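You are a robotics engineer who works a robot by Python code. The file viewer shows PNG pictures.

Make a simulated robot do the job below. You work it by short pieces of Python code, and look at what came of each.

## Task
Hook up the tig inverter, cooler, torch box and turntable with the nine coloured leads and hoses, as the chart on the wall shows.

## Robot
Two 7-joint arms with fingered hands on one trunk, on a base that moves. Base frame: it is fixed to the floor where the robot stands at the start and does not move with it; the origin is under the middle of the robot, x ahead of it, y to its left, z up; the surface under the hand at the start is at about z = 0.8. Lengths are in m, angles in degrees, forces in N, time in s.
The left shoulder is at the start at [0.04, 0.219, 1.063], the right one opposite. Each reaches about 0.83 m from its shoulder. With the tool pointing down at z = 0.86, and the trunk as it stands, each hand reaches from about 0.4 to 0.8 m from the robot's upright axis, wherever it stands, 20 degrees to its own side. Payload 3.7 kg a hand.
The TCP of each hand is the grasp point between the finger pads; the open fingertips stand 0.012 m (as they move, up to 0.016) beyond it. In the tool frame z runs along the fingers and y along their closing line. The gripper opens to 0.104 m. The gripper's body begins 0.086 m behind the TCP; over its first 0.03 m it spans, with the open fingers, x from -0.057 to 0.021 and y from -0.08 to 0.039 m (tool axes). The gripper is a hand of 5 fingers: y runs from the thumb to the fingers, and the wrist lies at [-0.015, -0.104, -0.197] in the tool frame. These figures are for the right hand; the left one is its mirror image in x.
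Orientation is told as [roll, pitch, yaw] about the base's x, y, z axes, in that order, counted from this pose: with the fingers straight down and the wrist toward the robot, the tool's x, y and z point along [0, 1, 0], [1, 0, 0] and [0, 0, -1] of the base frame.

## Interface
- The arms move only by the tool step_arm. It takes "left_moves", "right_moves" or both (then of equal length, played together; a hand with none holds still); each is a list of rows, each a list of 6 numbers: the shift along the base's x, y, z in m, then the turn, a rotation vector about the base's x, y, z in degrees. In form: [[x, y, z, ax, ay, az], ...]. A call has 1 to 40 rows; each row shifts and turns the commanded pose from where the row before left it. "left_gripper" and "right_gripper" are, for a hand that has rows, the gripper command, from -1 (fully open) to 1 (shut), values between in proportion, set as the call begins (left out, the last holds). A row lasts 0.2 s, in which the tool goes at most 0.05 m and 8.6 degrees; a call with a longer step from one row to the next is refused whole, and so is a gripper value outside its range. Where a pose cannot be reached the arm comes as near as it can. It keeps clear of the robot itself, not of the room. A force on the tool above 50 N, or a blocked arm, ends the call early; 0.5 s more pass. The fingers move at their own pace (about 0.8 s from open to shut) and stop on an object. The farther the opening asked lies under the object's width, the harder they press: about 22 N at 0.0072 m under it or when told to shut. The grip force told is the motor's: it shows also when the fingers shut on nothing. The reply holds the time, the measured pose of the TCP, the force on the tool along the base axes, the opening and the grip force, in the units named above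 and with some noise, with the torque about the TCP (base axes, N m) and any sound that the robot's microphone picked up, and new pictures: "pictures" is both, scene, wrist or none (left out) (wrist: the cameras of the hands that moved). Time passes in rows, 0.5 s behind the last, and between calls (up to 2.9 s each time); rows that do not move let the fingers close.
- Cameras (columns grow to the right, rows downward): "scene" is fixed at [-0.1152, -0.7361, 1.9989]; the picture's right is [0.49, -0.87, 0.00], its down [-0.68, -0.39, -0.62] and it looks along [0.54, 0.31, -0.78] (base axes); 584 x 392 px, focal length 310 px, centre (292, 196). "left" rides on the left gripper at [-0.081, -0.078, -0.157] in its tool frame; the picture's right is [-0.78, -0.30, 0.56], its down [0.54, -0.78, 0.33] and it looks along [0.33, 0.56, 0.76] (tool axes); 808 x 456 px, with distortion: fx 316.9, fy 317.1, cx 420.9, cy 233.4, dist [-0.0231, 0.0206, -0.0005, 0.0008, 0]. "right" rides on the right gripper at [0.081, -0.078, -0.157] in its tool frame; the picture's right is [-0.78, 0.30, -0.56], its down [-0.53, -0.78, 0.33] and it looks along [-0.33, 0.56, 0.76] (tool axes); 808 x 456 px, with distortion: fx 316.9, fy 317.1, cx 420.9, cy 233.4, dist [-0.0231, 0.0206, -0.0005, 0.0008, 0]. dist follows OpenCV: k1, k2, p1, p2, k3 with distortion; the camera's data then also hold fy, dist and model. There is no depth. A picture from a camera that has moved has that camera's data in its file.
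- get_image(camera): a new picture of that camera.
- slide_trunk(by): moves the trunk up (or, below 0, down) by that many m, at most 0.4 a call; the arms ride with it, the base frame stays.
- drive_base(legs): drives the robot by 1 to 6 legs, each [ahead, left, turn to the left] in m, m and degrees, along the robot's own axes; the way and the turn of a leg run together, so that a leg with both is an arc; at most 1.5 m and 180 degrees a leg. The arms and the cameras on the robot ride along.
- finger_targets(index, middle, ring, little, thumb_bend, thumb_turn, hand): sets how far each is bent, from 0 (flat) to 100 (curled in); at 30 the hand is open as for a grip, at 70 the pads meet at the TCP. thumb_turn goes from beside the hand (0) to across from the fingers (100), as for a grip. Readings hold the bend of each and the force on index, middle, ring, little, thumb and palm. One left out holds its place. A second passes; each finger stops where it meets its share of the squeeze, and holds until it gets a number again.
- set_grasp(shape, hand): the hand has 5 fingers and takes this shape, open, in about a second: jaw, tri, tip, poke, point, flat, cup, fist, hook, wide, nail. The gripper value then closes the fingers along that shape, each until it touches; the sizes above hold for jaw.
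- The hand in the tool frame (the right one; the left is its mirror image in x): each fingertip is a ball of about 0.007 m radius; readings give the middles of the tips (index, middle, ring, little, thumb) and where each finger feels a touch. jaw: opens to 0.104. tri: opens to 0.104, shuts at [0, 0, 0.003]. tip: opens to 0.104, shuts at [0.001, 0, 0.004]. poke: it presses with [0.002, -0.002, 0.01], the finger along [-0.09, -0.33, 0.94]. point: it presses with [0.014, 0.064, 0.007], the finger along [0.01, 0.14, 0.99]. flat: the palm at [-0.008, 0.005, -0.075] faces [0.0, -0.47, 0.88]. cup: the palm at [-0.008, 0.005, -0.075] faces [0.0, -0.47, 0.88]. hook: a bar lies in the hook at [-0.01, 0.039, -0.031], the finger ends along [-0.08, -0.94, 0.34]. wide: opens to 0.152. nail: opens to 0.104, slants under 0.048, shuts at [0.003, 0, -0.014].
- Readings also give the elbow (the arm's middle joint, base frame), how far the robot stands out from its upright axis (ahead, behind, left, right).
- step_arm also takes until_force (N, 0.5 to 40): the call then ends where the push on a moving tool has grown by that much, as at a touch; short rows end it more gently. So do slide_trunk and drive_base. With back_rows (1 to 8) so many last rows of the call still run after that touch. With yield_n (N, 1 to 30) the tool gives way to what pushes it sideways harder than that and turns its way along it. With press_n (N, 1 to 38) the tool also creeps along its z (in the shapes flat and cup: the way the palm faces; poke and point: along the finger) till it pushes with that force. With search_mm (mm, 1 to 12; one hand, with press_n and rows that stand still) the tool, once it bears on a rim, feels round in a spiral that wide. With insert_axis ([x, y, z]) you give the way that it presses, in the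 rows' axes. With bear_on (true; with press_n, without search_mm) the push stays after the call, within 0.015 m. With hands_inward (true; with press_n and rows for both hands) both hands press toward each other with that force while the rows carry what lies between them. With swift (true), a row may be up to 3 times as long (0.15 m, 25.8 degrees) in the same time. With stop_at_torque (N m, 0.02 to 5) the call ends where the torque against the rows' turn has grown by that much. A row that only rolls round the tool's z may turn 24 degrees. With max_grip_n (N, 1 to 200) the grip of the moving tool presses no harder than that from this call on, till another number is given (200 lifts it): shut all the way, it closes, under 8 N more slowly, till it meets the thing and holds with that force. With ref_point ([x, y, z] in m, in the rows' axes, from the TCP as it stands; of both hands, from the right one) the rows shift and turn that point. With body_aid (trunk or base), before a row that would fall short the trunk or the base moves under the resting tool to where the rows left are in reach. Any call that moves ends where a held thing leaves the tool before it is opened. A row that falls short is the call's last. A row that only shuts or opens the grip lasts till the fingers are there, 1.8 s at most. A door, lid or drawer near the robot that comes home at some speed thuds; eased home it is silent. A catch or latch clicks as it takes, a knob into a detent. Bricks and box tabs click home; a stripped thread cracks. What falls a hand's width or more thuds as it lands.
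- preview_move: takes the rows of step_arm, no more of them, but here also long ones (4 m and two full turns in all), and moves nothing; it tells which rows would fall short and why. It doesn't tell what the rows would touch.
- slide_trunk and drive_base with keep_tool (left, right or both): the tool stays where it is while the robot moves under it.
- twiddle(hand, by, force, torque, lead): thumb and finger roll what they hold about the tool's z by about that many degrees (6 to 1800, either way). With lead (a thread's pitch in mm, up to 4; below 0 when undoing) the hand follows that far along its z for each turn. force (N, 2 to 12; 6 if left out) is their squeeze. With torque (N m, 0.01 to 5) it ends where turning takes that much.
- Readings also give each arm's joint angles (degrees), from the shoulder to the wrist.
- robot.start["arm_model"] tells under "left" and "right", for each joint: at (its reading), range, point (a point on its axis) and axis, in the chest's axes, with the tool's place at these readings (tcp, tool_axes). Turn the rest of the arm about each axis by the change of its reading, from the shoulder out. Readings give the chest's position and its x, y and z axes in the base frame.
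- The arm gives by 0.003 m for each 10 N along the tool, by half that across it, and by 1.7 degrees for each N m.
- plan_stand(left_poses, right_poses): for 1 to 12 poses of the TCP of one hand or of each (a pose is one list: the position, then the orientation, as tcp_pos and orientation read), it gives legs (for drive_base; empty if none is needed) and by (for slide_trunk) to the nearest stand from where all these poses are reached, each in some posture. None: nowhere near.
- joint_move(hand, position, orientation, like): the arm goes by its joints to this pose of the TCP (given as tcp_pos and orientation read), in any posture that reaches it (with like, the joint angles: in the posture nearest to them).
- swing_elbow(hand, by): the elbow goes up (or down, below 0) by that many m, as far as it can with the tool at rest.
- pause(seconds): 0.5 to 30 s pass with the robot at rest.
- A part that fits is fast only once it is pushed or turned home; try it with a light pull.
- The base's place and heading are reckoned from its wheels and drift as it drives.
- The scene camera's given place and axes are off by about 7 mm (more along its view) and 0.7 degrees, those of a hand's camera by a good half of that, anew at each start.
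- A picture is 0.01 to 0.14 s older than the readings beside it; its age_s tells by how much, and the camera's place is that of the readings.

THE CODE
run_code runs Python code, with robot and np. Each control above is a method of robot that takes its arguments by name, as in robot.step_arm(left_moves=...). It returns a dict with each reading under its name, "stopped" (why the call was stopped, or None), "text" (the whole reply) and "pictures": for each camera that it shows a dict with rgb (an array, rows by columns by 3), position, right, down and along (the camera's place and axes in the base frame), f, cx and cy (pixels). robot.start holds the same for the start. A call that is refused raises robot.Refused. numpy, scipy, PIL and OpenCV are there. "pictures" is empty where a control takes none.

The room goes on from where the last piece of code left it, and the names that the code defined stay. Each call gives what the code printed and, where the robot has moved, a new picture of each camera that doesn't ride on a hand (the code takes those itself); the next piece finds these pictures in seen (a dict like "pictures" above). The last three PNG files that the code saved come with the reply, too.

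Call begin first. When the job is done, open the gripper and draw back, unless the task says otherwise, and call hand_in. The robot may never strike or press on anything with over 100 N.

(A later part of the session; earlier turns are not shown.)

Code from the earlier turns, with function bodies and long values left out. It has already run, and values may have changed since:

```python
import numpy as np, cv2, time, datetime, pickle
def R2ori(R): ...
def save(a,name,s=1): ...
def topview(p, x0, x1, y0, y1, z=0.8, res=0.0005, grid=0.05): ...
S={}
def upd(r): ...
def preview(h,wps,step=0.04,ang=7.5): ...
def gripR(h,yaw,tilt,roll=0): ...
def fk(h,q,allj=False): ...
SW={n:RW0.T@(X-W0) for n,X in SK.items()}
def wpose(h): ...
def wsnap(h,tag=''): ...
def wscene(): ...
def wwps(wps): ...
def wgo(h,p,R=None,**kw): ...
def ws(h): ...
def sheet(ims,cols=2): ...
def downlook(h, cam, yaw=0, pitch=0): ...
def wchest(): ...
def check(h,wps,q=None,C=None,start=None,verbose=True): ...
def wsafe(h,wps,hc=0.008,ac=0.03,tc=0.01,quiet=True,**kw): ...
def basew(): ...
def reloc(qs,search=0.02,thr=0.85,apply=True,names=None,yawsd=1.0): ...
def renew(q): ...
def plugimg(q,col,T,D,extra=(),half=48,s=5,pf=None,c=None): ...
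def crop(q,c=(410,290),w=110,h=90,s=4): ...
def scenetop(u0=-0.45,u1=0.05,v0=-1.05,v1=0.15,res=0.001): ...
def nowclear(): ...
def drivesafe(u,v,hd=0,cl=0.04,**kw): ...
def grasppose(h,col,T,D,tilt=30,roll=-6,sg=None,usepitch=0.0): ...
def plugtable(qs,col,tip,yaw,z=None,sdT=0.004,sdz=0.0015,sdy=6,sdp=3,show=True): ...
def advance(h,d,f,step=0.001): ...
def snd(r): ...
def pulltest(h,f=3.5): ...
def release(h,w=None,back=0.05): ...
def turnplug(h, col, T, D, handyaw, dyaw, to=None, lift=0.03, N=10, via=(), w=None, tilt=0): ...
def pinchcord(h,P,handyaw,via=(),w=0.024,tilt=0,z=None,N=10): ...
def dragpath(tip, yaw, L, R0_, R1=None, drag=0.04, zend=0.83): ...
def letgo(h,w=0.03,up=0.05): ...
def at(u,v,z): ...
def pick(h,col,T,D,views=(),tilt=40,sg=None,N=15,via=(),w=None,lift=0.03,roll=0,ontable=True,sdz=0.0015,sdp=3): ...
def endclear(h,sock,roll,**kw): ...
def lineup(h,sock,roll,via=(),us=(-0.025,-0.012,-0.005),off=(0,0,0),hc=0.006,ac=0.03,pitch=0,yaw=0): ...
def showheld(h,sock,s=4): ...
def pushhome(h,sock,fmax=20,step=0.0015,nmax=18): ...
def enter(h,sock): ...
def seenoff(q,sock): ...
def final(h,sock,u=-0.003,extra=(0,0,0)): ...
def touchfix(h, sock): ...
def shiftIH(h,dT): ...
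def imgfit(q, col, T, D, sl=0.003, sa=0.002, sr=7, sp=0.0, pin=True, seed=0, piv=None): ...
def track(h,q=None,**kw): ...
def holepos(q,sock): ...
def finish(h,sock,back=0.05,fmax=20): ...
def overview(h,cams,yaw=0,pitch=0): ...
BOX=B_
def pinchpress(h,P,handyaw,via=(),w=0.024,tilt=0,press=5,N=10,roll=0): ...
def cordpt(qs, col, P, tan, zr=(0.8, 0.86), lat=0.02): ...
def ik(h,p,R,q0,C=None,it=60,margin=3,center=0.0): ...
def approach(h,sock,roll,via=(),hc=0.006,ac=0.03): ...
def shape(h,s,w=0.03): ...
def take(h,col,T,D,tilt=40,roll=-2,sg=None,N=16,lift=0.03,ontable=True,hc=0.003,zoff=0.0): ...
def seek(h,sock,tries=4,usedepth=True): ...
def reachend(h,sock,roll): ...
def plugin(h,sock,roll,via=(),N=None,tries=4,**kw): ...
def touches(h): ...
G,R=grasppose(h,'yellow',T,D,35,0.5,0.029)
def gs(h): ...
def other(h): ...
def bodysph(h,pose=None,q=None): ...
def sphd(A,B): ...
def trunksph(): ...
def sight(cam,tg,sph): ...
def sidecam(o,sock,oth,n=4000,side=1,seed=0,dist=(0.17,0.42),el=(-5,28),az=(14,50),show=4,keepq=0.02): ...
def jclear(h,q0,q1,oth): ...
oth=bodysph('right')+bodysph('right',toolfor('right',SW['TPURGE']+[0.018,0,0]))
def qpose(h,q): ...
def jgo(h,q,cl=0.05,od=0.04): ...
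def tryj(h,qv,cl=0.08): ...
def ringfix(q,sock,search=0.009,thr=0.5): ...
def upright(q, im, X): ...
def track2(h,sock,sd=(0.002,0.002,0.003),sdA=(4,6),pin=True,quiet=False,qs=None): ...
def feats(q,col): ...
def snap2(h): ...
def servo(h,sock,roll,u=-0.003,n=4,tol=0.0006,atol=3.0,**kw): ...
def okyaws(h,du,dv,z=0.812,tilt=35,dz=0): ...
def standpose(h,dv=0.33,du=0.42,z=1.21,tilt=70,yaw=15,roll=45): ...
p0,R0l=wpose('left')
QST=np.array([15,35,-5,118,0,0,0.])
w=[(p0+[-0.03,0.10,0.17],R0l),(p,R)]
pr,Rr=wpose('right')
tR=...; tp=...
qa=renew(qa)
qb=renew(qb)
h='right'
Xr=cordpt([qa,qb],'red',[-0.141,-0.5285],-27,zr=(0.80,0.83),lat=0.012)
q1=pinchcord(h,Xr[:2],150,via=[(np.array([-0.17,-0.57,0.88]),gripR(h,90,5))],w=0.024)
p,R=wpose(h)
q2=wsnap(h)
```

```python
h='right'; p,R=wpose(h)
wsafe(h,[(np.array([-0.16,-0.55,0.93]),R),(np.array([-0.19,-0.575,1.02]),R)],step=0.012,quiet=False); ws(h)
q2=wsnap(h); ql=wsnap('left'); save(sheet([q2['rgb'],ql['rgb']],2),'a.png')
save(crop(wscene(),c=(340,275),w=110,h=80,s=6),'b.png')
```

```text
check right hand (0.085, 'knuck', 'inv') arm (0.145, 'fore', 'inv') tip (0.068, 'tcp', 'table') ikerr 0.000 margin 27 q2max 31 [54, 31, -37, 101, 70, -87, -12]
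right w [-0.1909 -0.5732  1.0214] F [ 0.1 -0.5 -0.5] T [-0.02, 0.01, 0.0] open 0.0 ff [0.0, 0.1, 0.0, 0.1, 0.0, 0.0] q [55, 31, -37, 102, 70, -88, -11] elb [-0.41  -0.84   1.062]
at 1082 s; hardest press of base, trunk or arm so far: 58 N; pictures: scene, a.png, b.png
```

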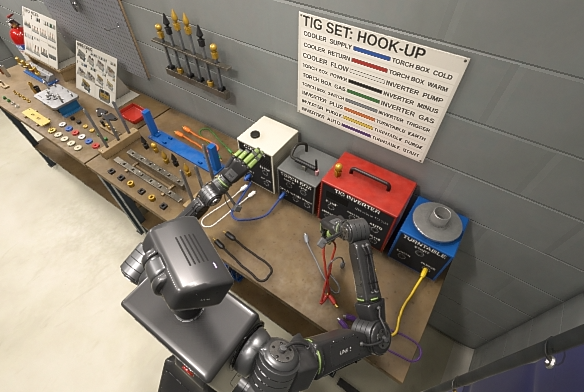

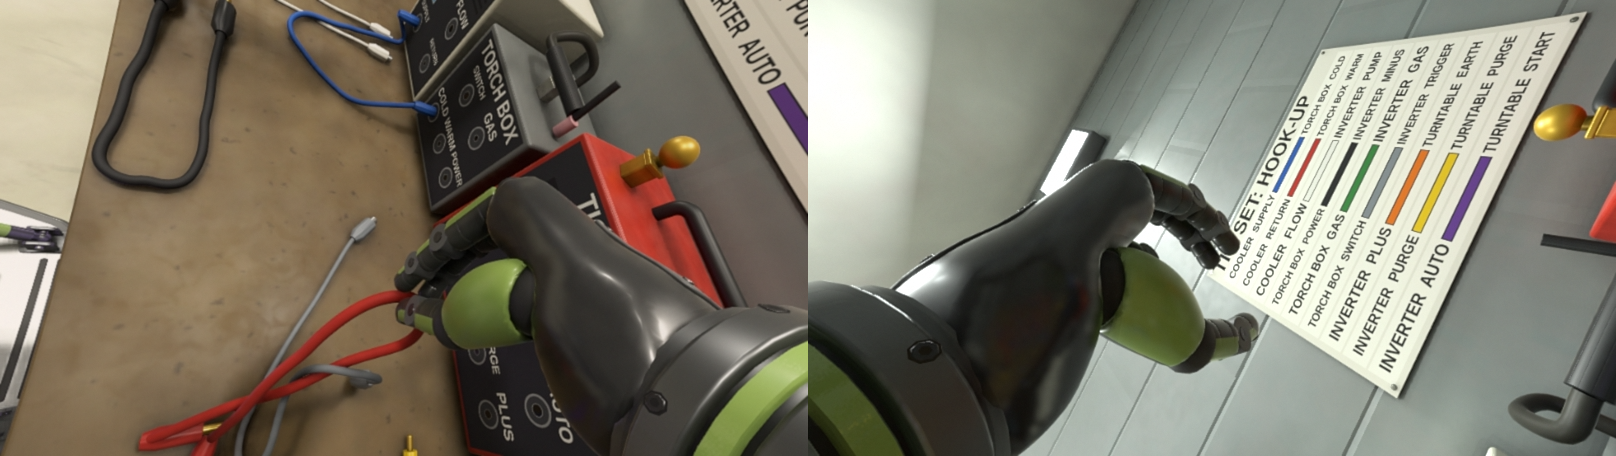

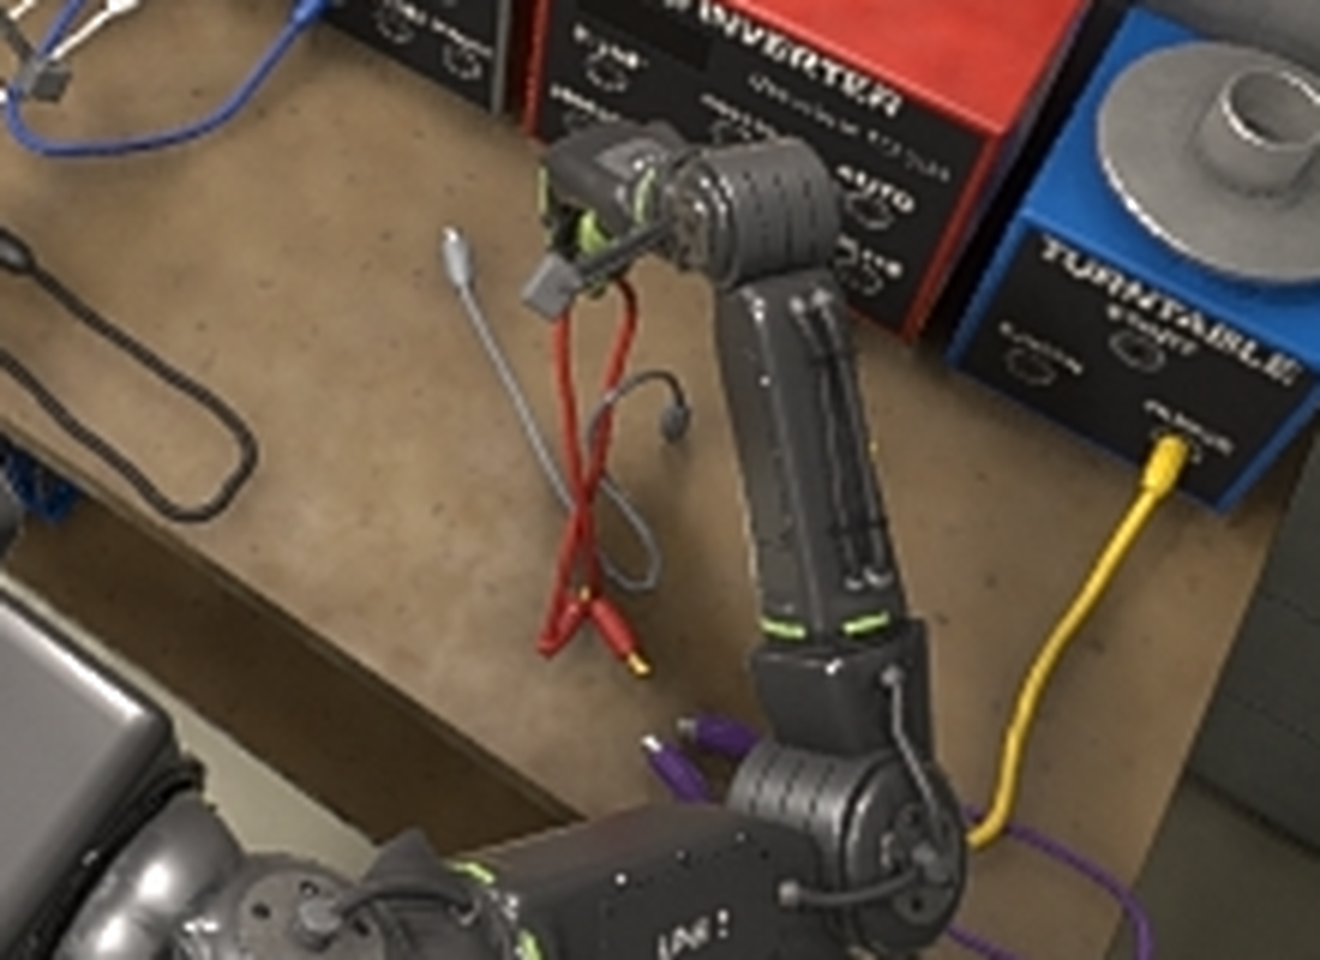

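```python
h='right'; p,R=wpose(h)
w=[(np.array([-0.20,-0.585,1.04]),gripR(h,185,0)),(np.array([-0.21,-0.59,1.06]),gripR(h,215,0))]
c=check(h,w); print(preview(h,wwps(w))['text'][:300])
wsafe(h,w,step=0.01,ang=4,quiet=False); ws(h)
q2=wsnap(h); save(q2['rgb'],'a.png',1.5)
save(crop(wscene(),c=(340,275),w=110,h=80,s=5),'b.png')
```

```text
check right hand (0.129, 'knuck', 'inv') arm (0.147, 'upper', 'screen') tip (0.184, 'tcp', 'inv') ikerr 0.000 margin 1 q2max 31 [70, 23, -42, 73, 98, -114, -72]
every row is in reach
right fingertips at the last pose, as now bent (base frame): [[0.42, -0.566, 1.055], [0.435, -0.555, 1.055], [0.453, -0.555, 1.125], [0.464, -0.55, 1.13], [0.436, -0.574, 1.055]]
check right hand (0.129, 'knuck', 'inv') arm (0.147, 'upper', 'screen') tip (0.184, 'tcp', 'inv') ikerr 0.000 margin 1 q2max 31 [70, 23, -42, 73, 98, -114, -72]
right w [-0.2094 -0.5886  1.0601] F [ 0.1 -0.3 -1.1] T [-0.01, -0.01, -0.01] open 0.0 ff [0.1, 0.0, 0.0, 0.0, 0.1, 0.0] q [75, 26, -52, 73, 105, -108, -73] elb [-0.364 -0.815  1.143]
at 1086 s; hardest press of base, trunk or arm so far: 58 N; pictures: scene, a.png, b.png
```

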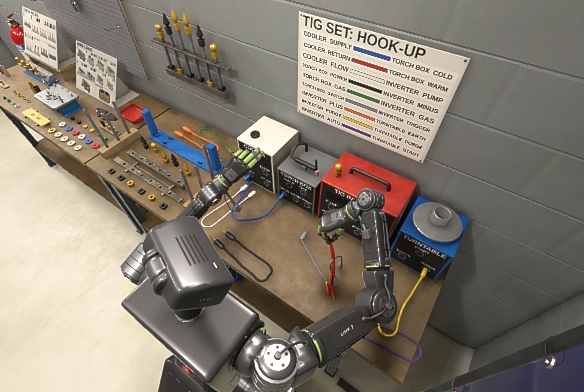

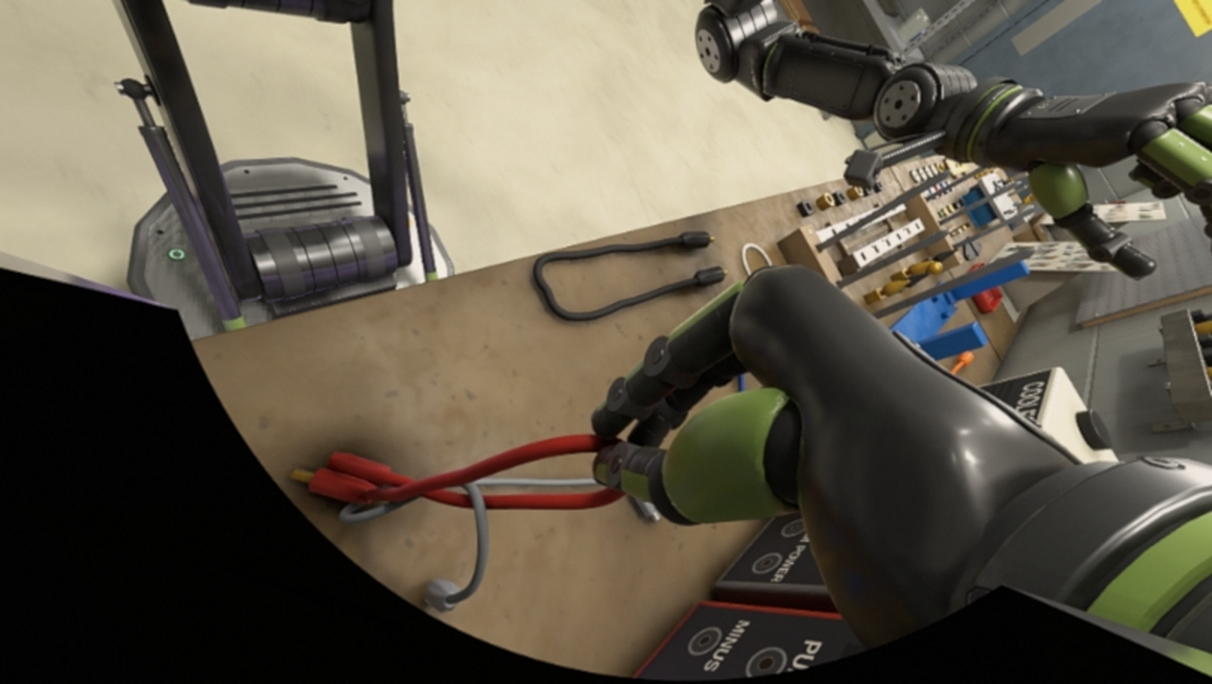

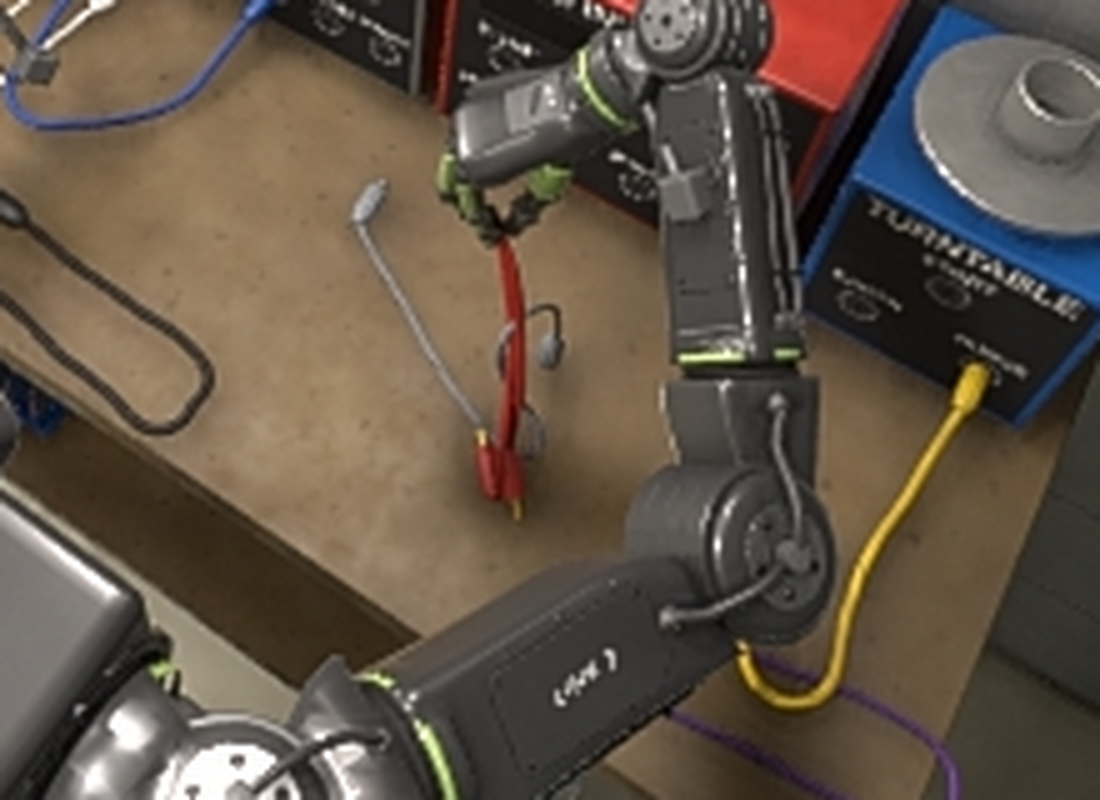

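```python
h='right'
w=[(np.array([-0.225,-0.60,1.10]),gripR(h,215,0,-12)),(np.array([-0.235,-0.61,1.15]),gripR(h,215,0,-25))]
wsafe(h,w,step=0.008,ang=4,quiet=False); ws(h); upd(robot.pause(seconds=1.5))
q2=wsnap(h); save(q2['rgb'],'a.png',1.5)
save(crop(wscene(),c=(340,265),w=110,h=80,s=5),'b.png')
```

```text
check right hand (0.168, 'neck', 'inv') arm (0.157, 'upper', 'screen') tip (0.207, 'tcp', 'inv') ikerr 0.000 margin 1 q2max 29 [76, 29, -42, 65, 128, -114, -69]
right w [-0.2336 -0.6093  1.1493] F [-0.5  0.4 -1.2] T [0.02, 0.0, -0.02] open 0.0 ff [0.0, 0.0, 0.1, 0.0, 0.1, 0.1] q [78, 32, -50, 65, 132, -111, -72] elb [-0.374 -0.84   1.171]
at 1093 s; hardest press of base, trunk or arm so far: 58 N; pictures: scene, a.png, b.png
```

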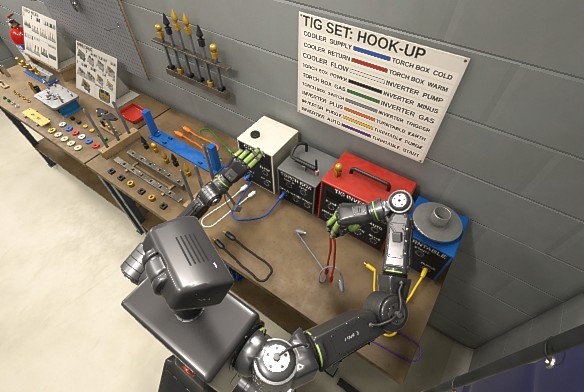

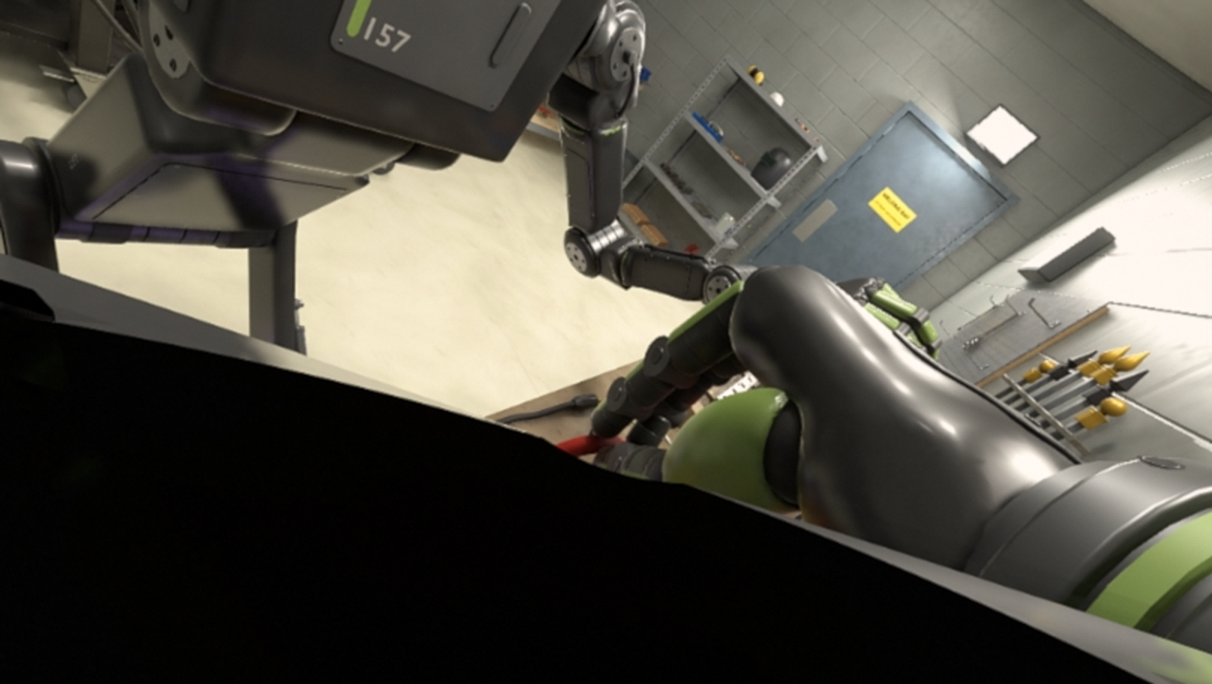

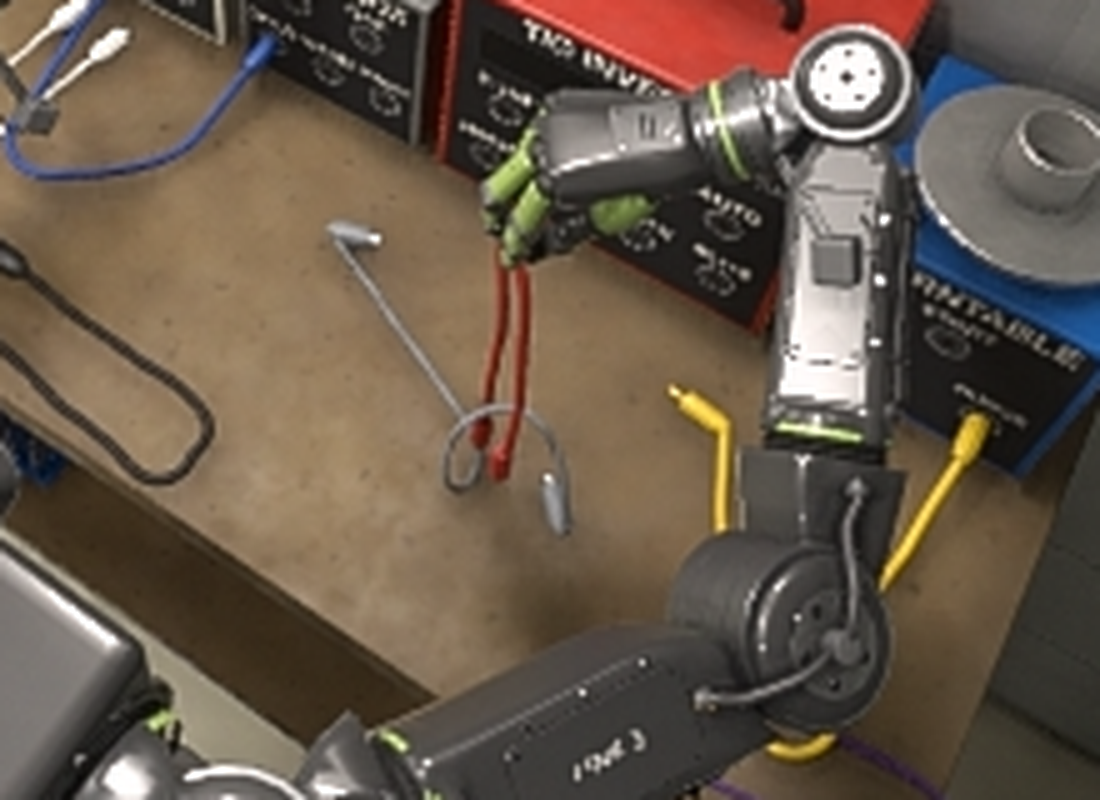

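```python
h='right'
w=[(np.array([-0.235,-0.61,1.20]),gripR(h,195,0,-32)),(np.array([-0.235,-0.61,1.26]),gripR(h,170,0,-40))]
wsafe(h,w,step=0.008,ang=4,quiet=False); ws(h); upd(robot.pause(seconds=1.0))
save(crop(wscene(),c=(340,255),w=110,h=80,s=5),'b.png')
```

```text
check right hand (0.186, 'wrist', 'screen') arm (0.049, 'upper', 'screen') tip (0.244, 'tcp', 'inv') ikerr 0.000 margin 8 q2max 54 [73, 54, -39, 97, 132, -65, -38]
right w [-0.2368 -0.611   1.2615] F [-0.5 -0.1 -1.7] T [-0.01, -0.01, 0.02] open 0.0 ff [0.1, 0.0, 0.0, 0.1, 0.1, 0.1] q [74, 55, -40, 97, 133, -65, -38] elb [-0.464 -0.94   1.171]
at 1100 s; hardest press of base, trunk or arm so far: 58 N; pictures: scene, b.png
```

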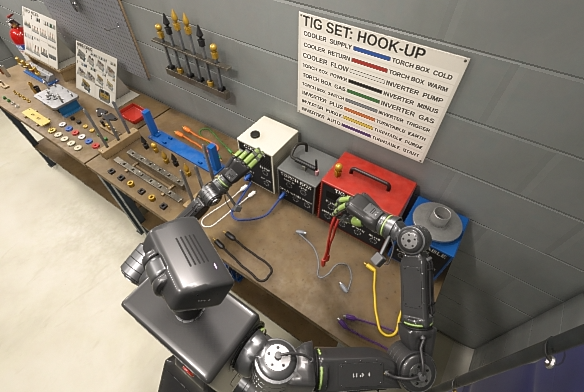

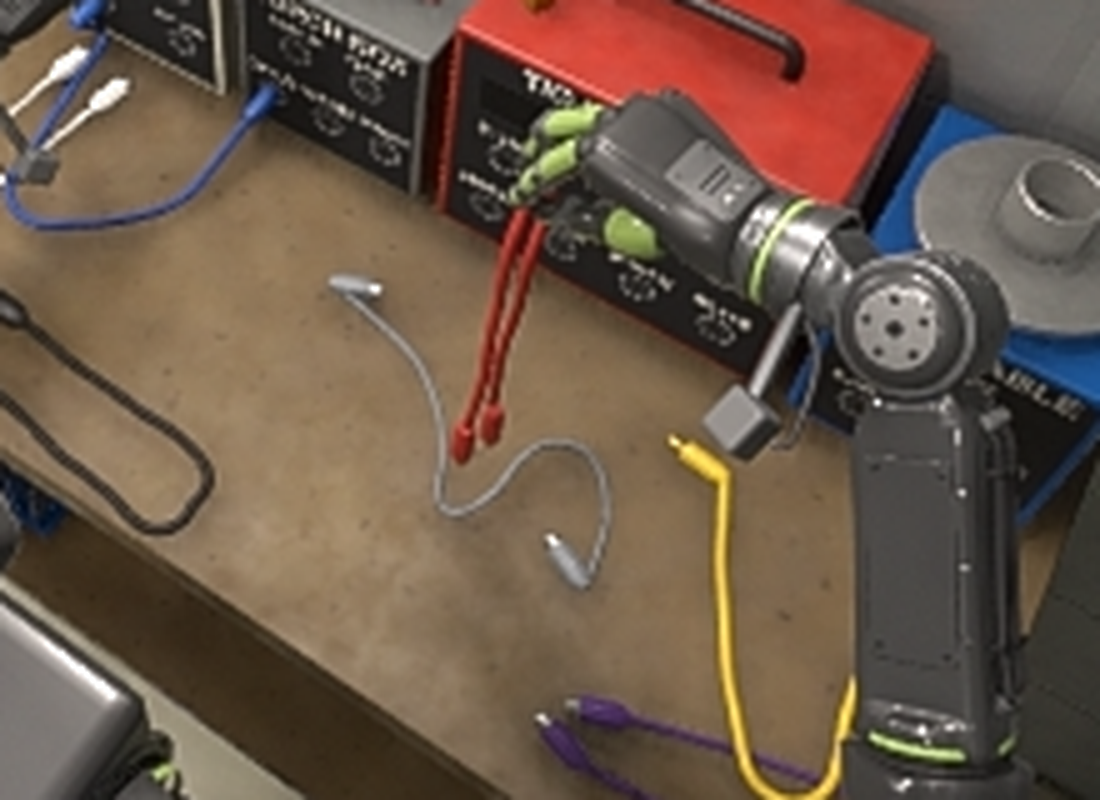

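```python
pl,Rl=wpose('left'); wsafe('left',[(np.array([-0.22,-0.06,1.28]),Rl)],step=0.03,quiet=False,hc=0.05,ac=0.05); ws('left')
h='right'
w=dragpath([-0.085,-0.335],25,0.322,gripR(h,115,0,-35),gripR(h,115,0,0),drag=0.035)
pre=[(np.array([-0.17,-0.47,1.23]),gripR(h,140,0,-38)),(w[0][0]+[0,0,0.04],w[0][1])]
c=check(h,pre+w); print([x[0].round(3).tolist() for x in w], sphd(bodysph(h,w[0]),bodysph('left')))
wsafe(h,pre,step=0.012,ang=4); upd(robot.pause(seconds=1.5))
wsafe(h,w,step=0.012,ang=4); ws(h)
q2=wsnap(h); save(q2['rgb'],'a.png',1.5); save(scenetop(),'b.png',1.3)
```

```text
check left hand (0.126, 'wrist', 'rod3') arm (0.134, 'fore', 'rod3') tip (0.192, 'tcp', 'cooler') ikerr 0.000 margin 22 q2max 65 [-28, 66, 41, 118, 40, 18, -3]
left w [-0.2194 -0.0577  1.2804] F [ 0.6 -0.3  0.9] T [-0.02, -0.01, 0.0] open 0.036 ff [0.1, 0.1, 0.1, 0.0, 0.1, 0.0] q [-28, 66, 42, 117, 38, 18, 0] elb [-0.689  0.044  1.1  ]
check right hand (0.059, 'curl', 'table') arm (0.051, 'upper', 'screen') tip (0.019, 'tcp', 'table') ikerr 0.000 margin 8 q2max 54 [54, 28, -99, 128, 13, -83, 79]
[[-0.053, -0.32, 1.135], [-0.154, -0.367, 1.108], [-0.229, -0.402, 1.066], [-0.284, -0.428, 1.015], [-0.326, -0.447, 0.959], [-0.357, -0.462, 0.897], [-0.376, -0.471, 0.83]] 0.2062640838116873
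right w [-0.3797 -0.472   0.8321] F [-2.1  0.1  2.5] T [0.0, 0.01, -0.01] open 0.0 ff [0.0, 0.1, 0.0, 0.0, 0.0, 0.0] q [53, 28, -98, 129, 13, -83, 79] elb [-0.423 -0.823  1.036]
at 1126 s; hardest press of base, trunk or arm so far: 58 N; pictures: scene, a.png, b.png
```

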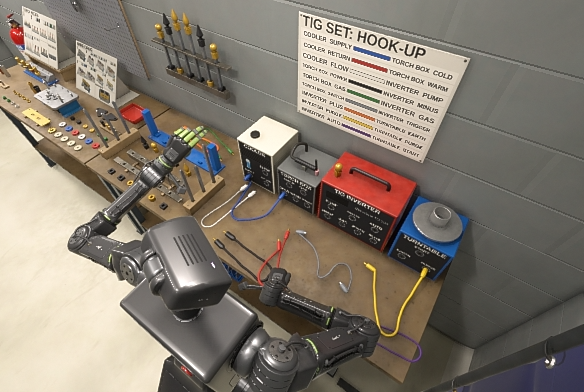

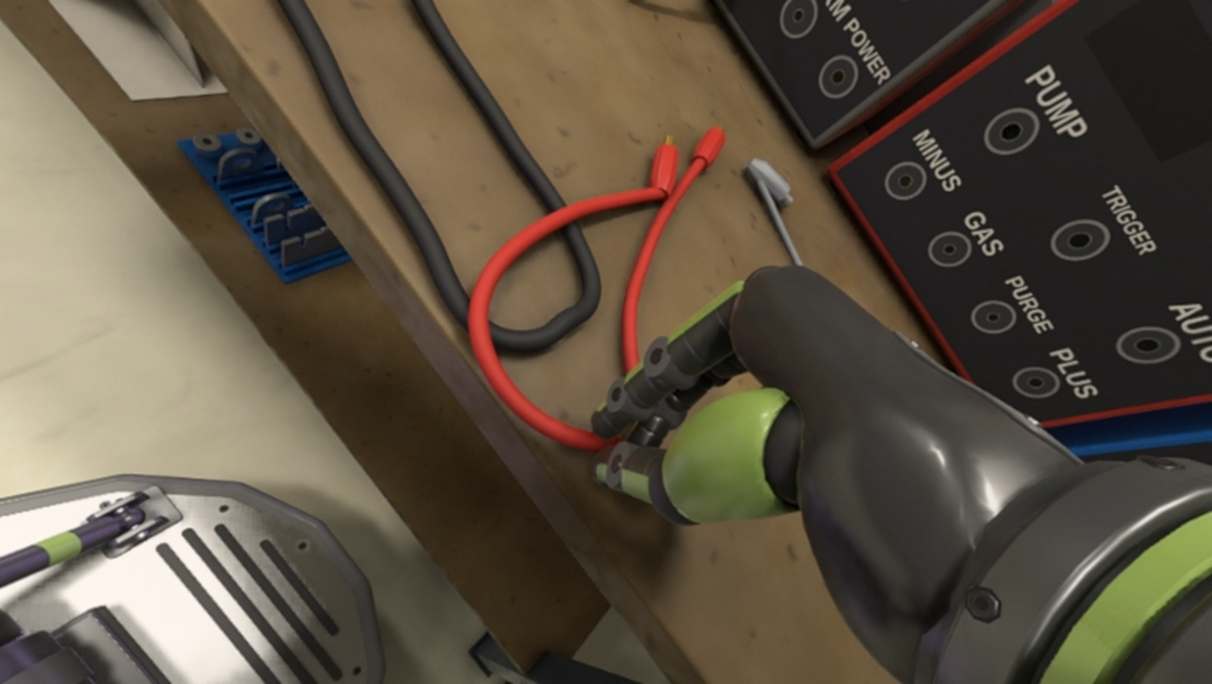

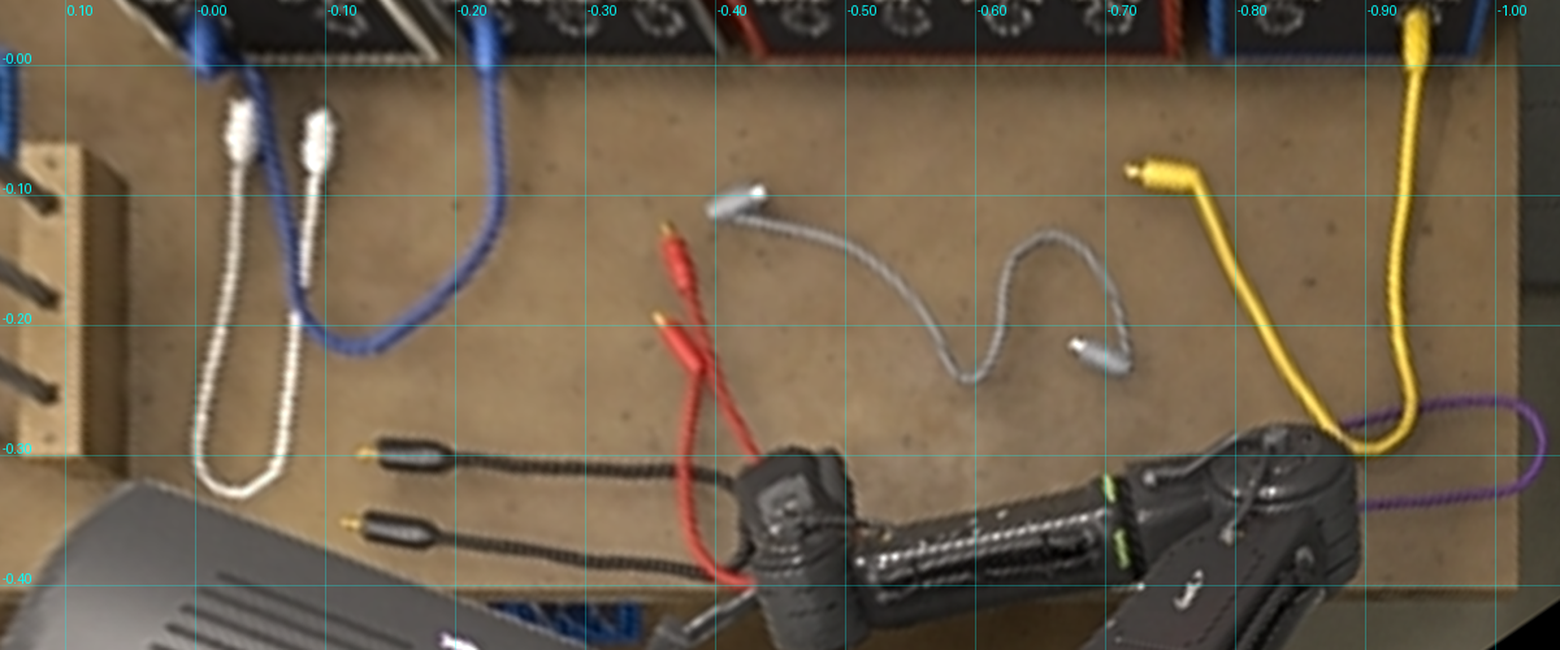

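```python
h='right'; letgo(h,0.03,0.05)
wsafe(h,[(np.array([-0.30,-0.46,0.93]),gripR(h,100,10)),(np.array([-0.20,-0.44,0.88]),gripR(h,70,20))],step=0.03,ang=6,quiet=False); qa=wsnap(h)
wsafe(h,[(np.array([-0.17,-0.43,0.88]),gripR(h,100,5))],step=0.03,ang=6,quiet=False); qb=wsnap(h)
reloc([qa,qb]); qa=renew(qa); qb=renew(qb)
TA,DA=plugtable([qa,qb],'red',[-0.19,-0.352],42,sdT=0.007); TB,DB=plugtable([qa,qb],'red',[-0.122,-0.362],20,sdT=0.007)
save(sheet([topview(qq,-0.32,-0.03,-0.55,-0.25,z=0.808,res=0.0005,grid=0.05) for qq in (qa,qb)],2),'a.png')
save(sheet([plugimg(qq,'red',T,D,half=40,s=4) for T,D in((TA,DA),(TB,DB)) for qq in(qa,qb)],4),'b.png')
```

```text
check right hand (0.097, 'curl', 'table') arm (0.167, 'upper', 'screen') tip (0.069, 'tcp', 'table') ikerr 0.000 margin 10 q2max 28 [54, 18, -77, 103, 17, -85, 104]
check right hand (0.098, 'curl', 'table') arm (0.173, 'upper', 'table') tip (0.068, 'tcp', 'table') ikerr 0.000 margin 31 q2max 18 [64, 16, -82, 92, 33, -71, 70]
reloc n=15 rms 0.40 px  du -1.6 dv 0.2 mm yaw -0.10 dz -0.1 ['AUTO', 'EARTH', 'IGAS', 'IPURGE', 'MINUS', 'PLUS', 'POWER', 'PUMP', 'TGAS', 'TRIGGER', 'WARM']
red tip [-0.1893 -0.3495  0.809 ] yaw 34.1 pitch -0.3 score 1.01
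red tip [-0.1206 -0.3552  0.8086] yaw 15.6 pitch 0.3 score 0.99
at 1135 s; hardest press of base, trunk or arm so far: 58 N; pictures: scene, a.png, b.png
```

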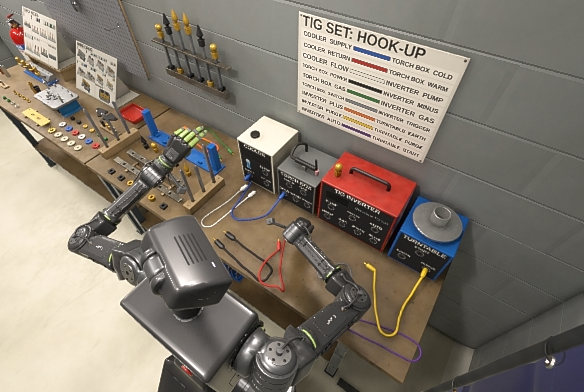

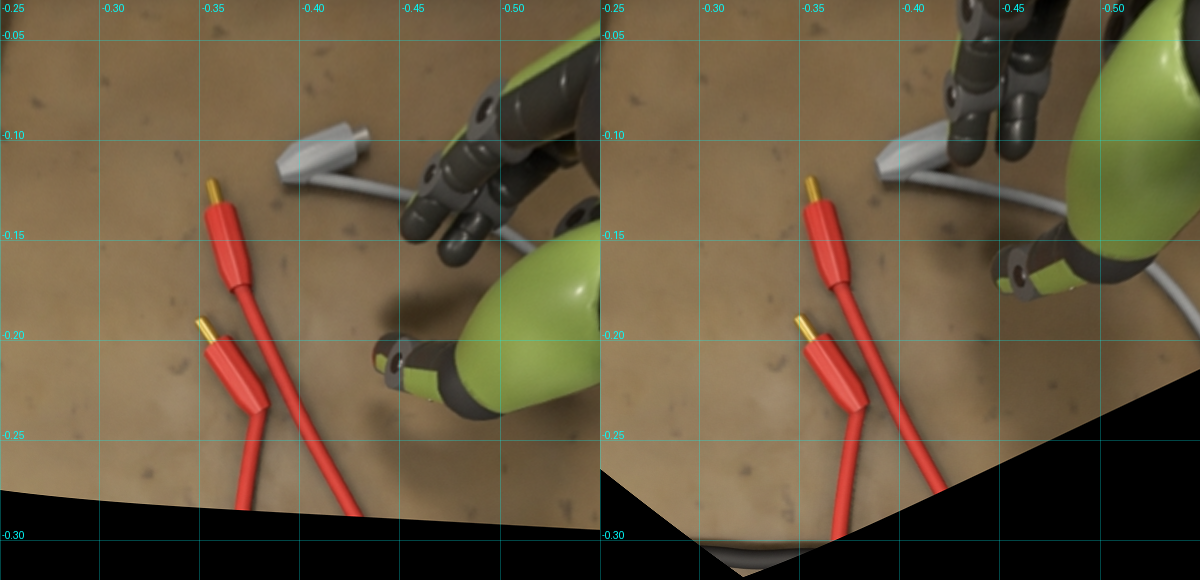

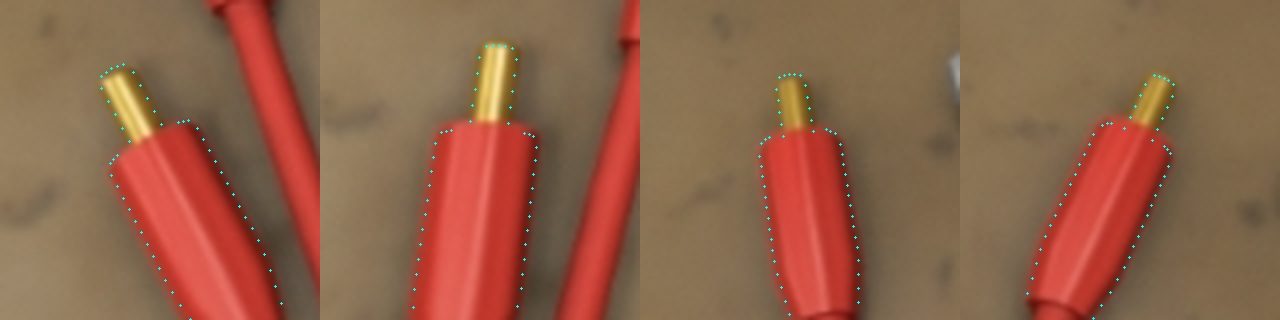

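```python
h='right'; p,R=wpose(h); wsafe(h,[(np.array([-0.19,-0.50,0.98]),gripR(h,70,45))],step=0.03,ang=6,quiet=False); ws(h)
print(BOX['screen'])
drivesafe(-0.69,-0.62,0); print(nowclear())
qa=wsnap('right'); reloc([qa]); qa=renew(qa); print(basew())
hl='left'; shape(hl,'tip',0.028)
G,R=grasppose(hl,'red',TB,DB,36,0.5,0.030); pl,Rl=wpose(hl)
c=check(hl,[(np.array([-0.2,-0.28,1.1]),gripR(hl,10,55,0)),(G+[0,0,0.04],R),(G,R)])
Gs,Rs=gripR(hl,0,36),None
oth=bodysph(hl,(G,R),c['q'])+bodysph(hl,(SW['WARM']+[-0.015,0,0.003],gripR(hl,0,36)),c['q'])+bodysph(hl,(SW['WARM']+[-0.05,0,0.003],gripR(hl,0,36)),c['q'])
cs=sidecam('right','WARM',oth,n=6000,side=-1,show=8)
```

```text
check right hand (0.115, 'curl', 'table') arm (0.117, 'upper', 'screen') tip (0.08, 'tcp', 'table') ikerr 0.000 margin 22 q2max 38 [47, 38, -61, 121, 20, -67, 109]
right w [-0.1895 -0.5023  0.9818] F [-0.4 -0.6 -1. ] T [-0.01, 0.02, -0.03] open 0.0286 ff [0.1, 0.0, 0.1, 0.0, 0.0, 0.0] q [48, 38, -62, 122, 20, -68, 110] elb [-0.448 -0.871  1.043]
[-2, -0.33, -1.5, -1.05, 0, 2]
drive clearance (-0.031, 'right upper', 'screen')
Traceback (most recent call last):
  File "code147", line 3, in <module>
    drivesafe(-0.69,-0.62,0); print(nowclear())
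    ~~~~~~~~~^^^^^^^^^^^^^^^
RuntimeError: drive too close
at 1137 s; hardest press of base, trunk or arm so far: 58 N; pictures: scene
```

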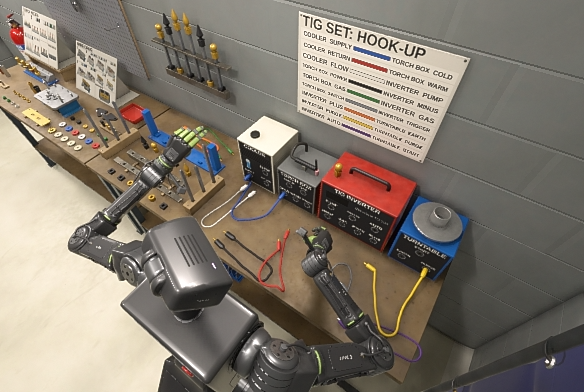

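```python
src='''
def qelb(h,q):
    c,Rc=wchest(); return fk(h,q,True)[2][3]@Rc.T+c
def nullto(h,qt,tol=0.012):
    # swing the elbow toward where it is in posture qt
    for k in range(3):
        q=np.array(S[h+'_joint angles']); p,R=qpose(h,q); q2,e,pts=ik(h,p,R,qt,wchest(),it=30)
        dz=pts[3][2]-qelb(h,q)[2]
        if abs(dz)<tol or e>0.002: return
        upd(robot.swing_elbow(hand=h,by=float(dz)))
        if np.abs(np.array(S[h+'_joint angles'])-q).max()<1.5: return
def toq(h,qs,cl=0.03,od=0.03,seg=35,step=0.035,ang=7,dry=False,oth=None):
    qs=[np.array(q,float) for q in (qs if np.ndim(qs)==2 else [qs])]; q0=np.array(S[h+'_joint angles']); oth=oth or bodysph(other(h)); q=q0
    for q1 in qs:
        b,d,Tj=jclear(h,q,q1,oth); print('toq',b,d,Tj[-1].round(2)); q=q1
        if b[0]<cl or d<od: raise RuntimeError('joint path too close')
    if dry: return
    for q1 in qs:
        q0=np.array(S[h+'_joint angles']); n=int(np.ceil(np.abs(q1-q0).max()/seg))
        for k in range(n):
            qa=q0+(q1-q0)*k/n; qb=q0+(q1-q0)*(k+1)/n
            wsafe(h,[qpose(h,qa+(qb-qa)*f) for f in(0.33,0.67,1)],step=step,ang=ang,hc=min(cl,0.02),ac=min(cl,0.03))
            nullto(h,qb,0.025 if k<n-1 else 0.012)
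    ws(h)
'''
open('lib16.py','a').write(src); exec(src)
QTR=[25,5,-25,105,10,-40,40]
print(qpose('right',QTR)[0],qelb('right',QTR))
toq('right',QTR); print(nowclear())
```

```text
[-0.0989 -0.4545  1.0422] [-0.4975 -0.7059  0.9311]
toq (0.069, 'tcp', 'inv') 0.34 [-0.1  -0.45  1.04]
right w [-0.1    -0.4548  1.0429] F [0.5 0.3 0.4] T [0.01, 0.02, -0.06] open 0.0286 ff [0.1, 0.1, 0.0, 0.0, 0.0, 0.1] q [27, 8, -29, 105, 8, -40, 47] elb [-0.49  -0.728  0.935]
{'left': ((0.144, 'fore', 'rod3'), (0.133, 'wrist', 'rod3')), 'right': ((0.099, 'upper', 'table'), (0.084, 'knuck', 'inv'))}
at 1142 s; hardest press of base, trunk or arm so far: 58 N; pictures: scene
```

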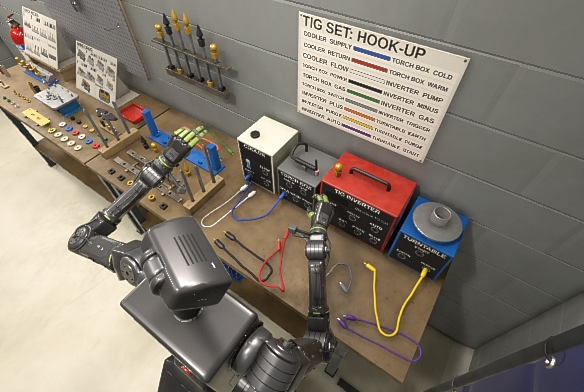

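```python
drivesafe(-0.69,-0.62,0); print(nowclear())
qa=wsnap('right'); reloc([qa]); qa=renew(qa); print(basew())
hl='left'; shape(hl,'tip',0.028)
G,R=grasppose(hl,'red',TB,DB,36,0.5,0.030); pl,Rl=wpose(hl)
c=check(hl,[(np.array([-0.2,-0.28,1.1]),gripR(hl,10,55,0)),(G+[0,0,0.04],R),(G,R)])
oth=bodysph(hl,(G,R),c['q'])+bodysph(hl,(SW['WARM']+[-0.015,0,0.003],gripR(hl,0,36)),c['q'])+bodysph(hl,(SW['WARM']+[-0.05,0,0.003],gripR(hl,0,36)),c['q'])
cs=sidecam('right','WARM',oth,n=6000,side=-1,show=8); save(qa['rgb'],'a.png')
```

```text
drive clearance (0.08, 'right tcp', 'inv')
base [-0.693 -0.613 -0.098]
{'left': ((0.229, 'fore', 'rod3'), (0.221, 'wrist', 'rod3')), 'right': ((0.1, 'upper', 'table'), (0.085, 'knuck', 'inv'))}
reloc n=9 rms 0.05 px  du 0.9 dv -1.7 mm yaw -0.01 dz 0.4 ['IGAS', 'IPURGE', 'MINUS', 'PLUS', 'POWER', 'PUMP', 'SWITCH', 'TGAS', 'WARM']
(np.float64(-0.6933787813077772), np.float64(-0.6118259670799443), np.float64(-0.08811905484374183))
check left hand (0.016, 'curl', 'table') arm (0.09, 'fore', 'table') tip (0.0, 'tcp', 'table') ikerr 0.000 margin 1 q2max 59 [18, -21, 5, 83, -66, -78, 117]
   side -35.0 d 0.38 el 2 az 21 [317.  89.] cl 0.030 0.102 tcp [-0.06 -0.53  0.98] [40, 9, -47, 65, -37, 27, -28]
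   side -36.8 d 0.39 el 2 az 25 [329. 240.] cl 0.037 0.088 tcp [-0.07 -0.51  0.92] [57, 6, -68, 39, -22, 48, 15]
   side -37.1 d 0.41 el 8 az 41 [301.  73.] cl 0.057 0.070 tcp [-0.08 -0.58  0.92] [38, 18, -57, 89, -13, -24, 12]
   side -37.9 d 0.39 el 4 az 30 [164. 318.] cl 0.052 0.073 tcp [-0.08 -0.53  0.99] [48, 7, -54, 43, -6, 60, 17]
   side -38.3 d 0.38 el 27 az 16 [292. 136.] cl 0.038 0.116 tcp [-0.14 -0.51  0.89] [45, 6, -44, 57, 80, -55, 54]
   side -38.4 d 0.42 el 14 az 39 [131. 182.] cl 0.037 0.066 tcp [-0.1  -0.61  0.87] [19, 8, -33, 84, -9, -17, 55]
   side -38.7 d 0.41 el 9 az 39 [436.  60.] cl 0.030 0.073 tcp [-0.09 -0.58  0.86] [50, 18, -67, 78, 32, -33, -13]
   side -38.8 d 0.40 el 15 az 37 [191. 306.] cl 0.048 0.086 tcp [-0.08 -0.53  1.  ] [44, 15, -55, 71, 4, 20, 27]
at 1148 s; hardest press of base, trunk or arm so far: 58 N; pictures: scene, a.png
```

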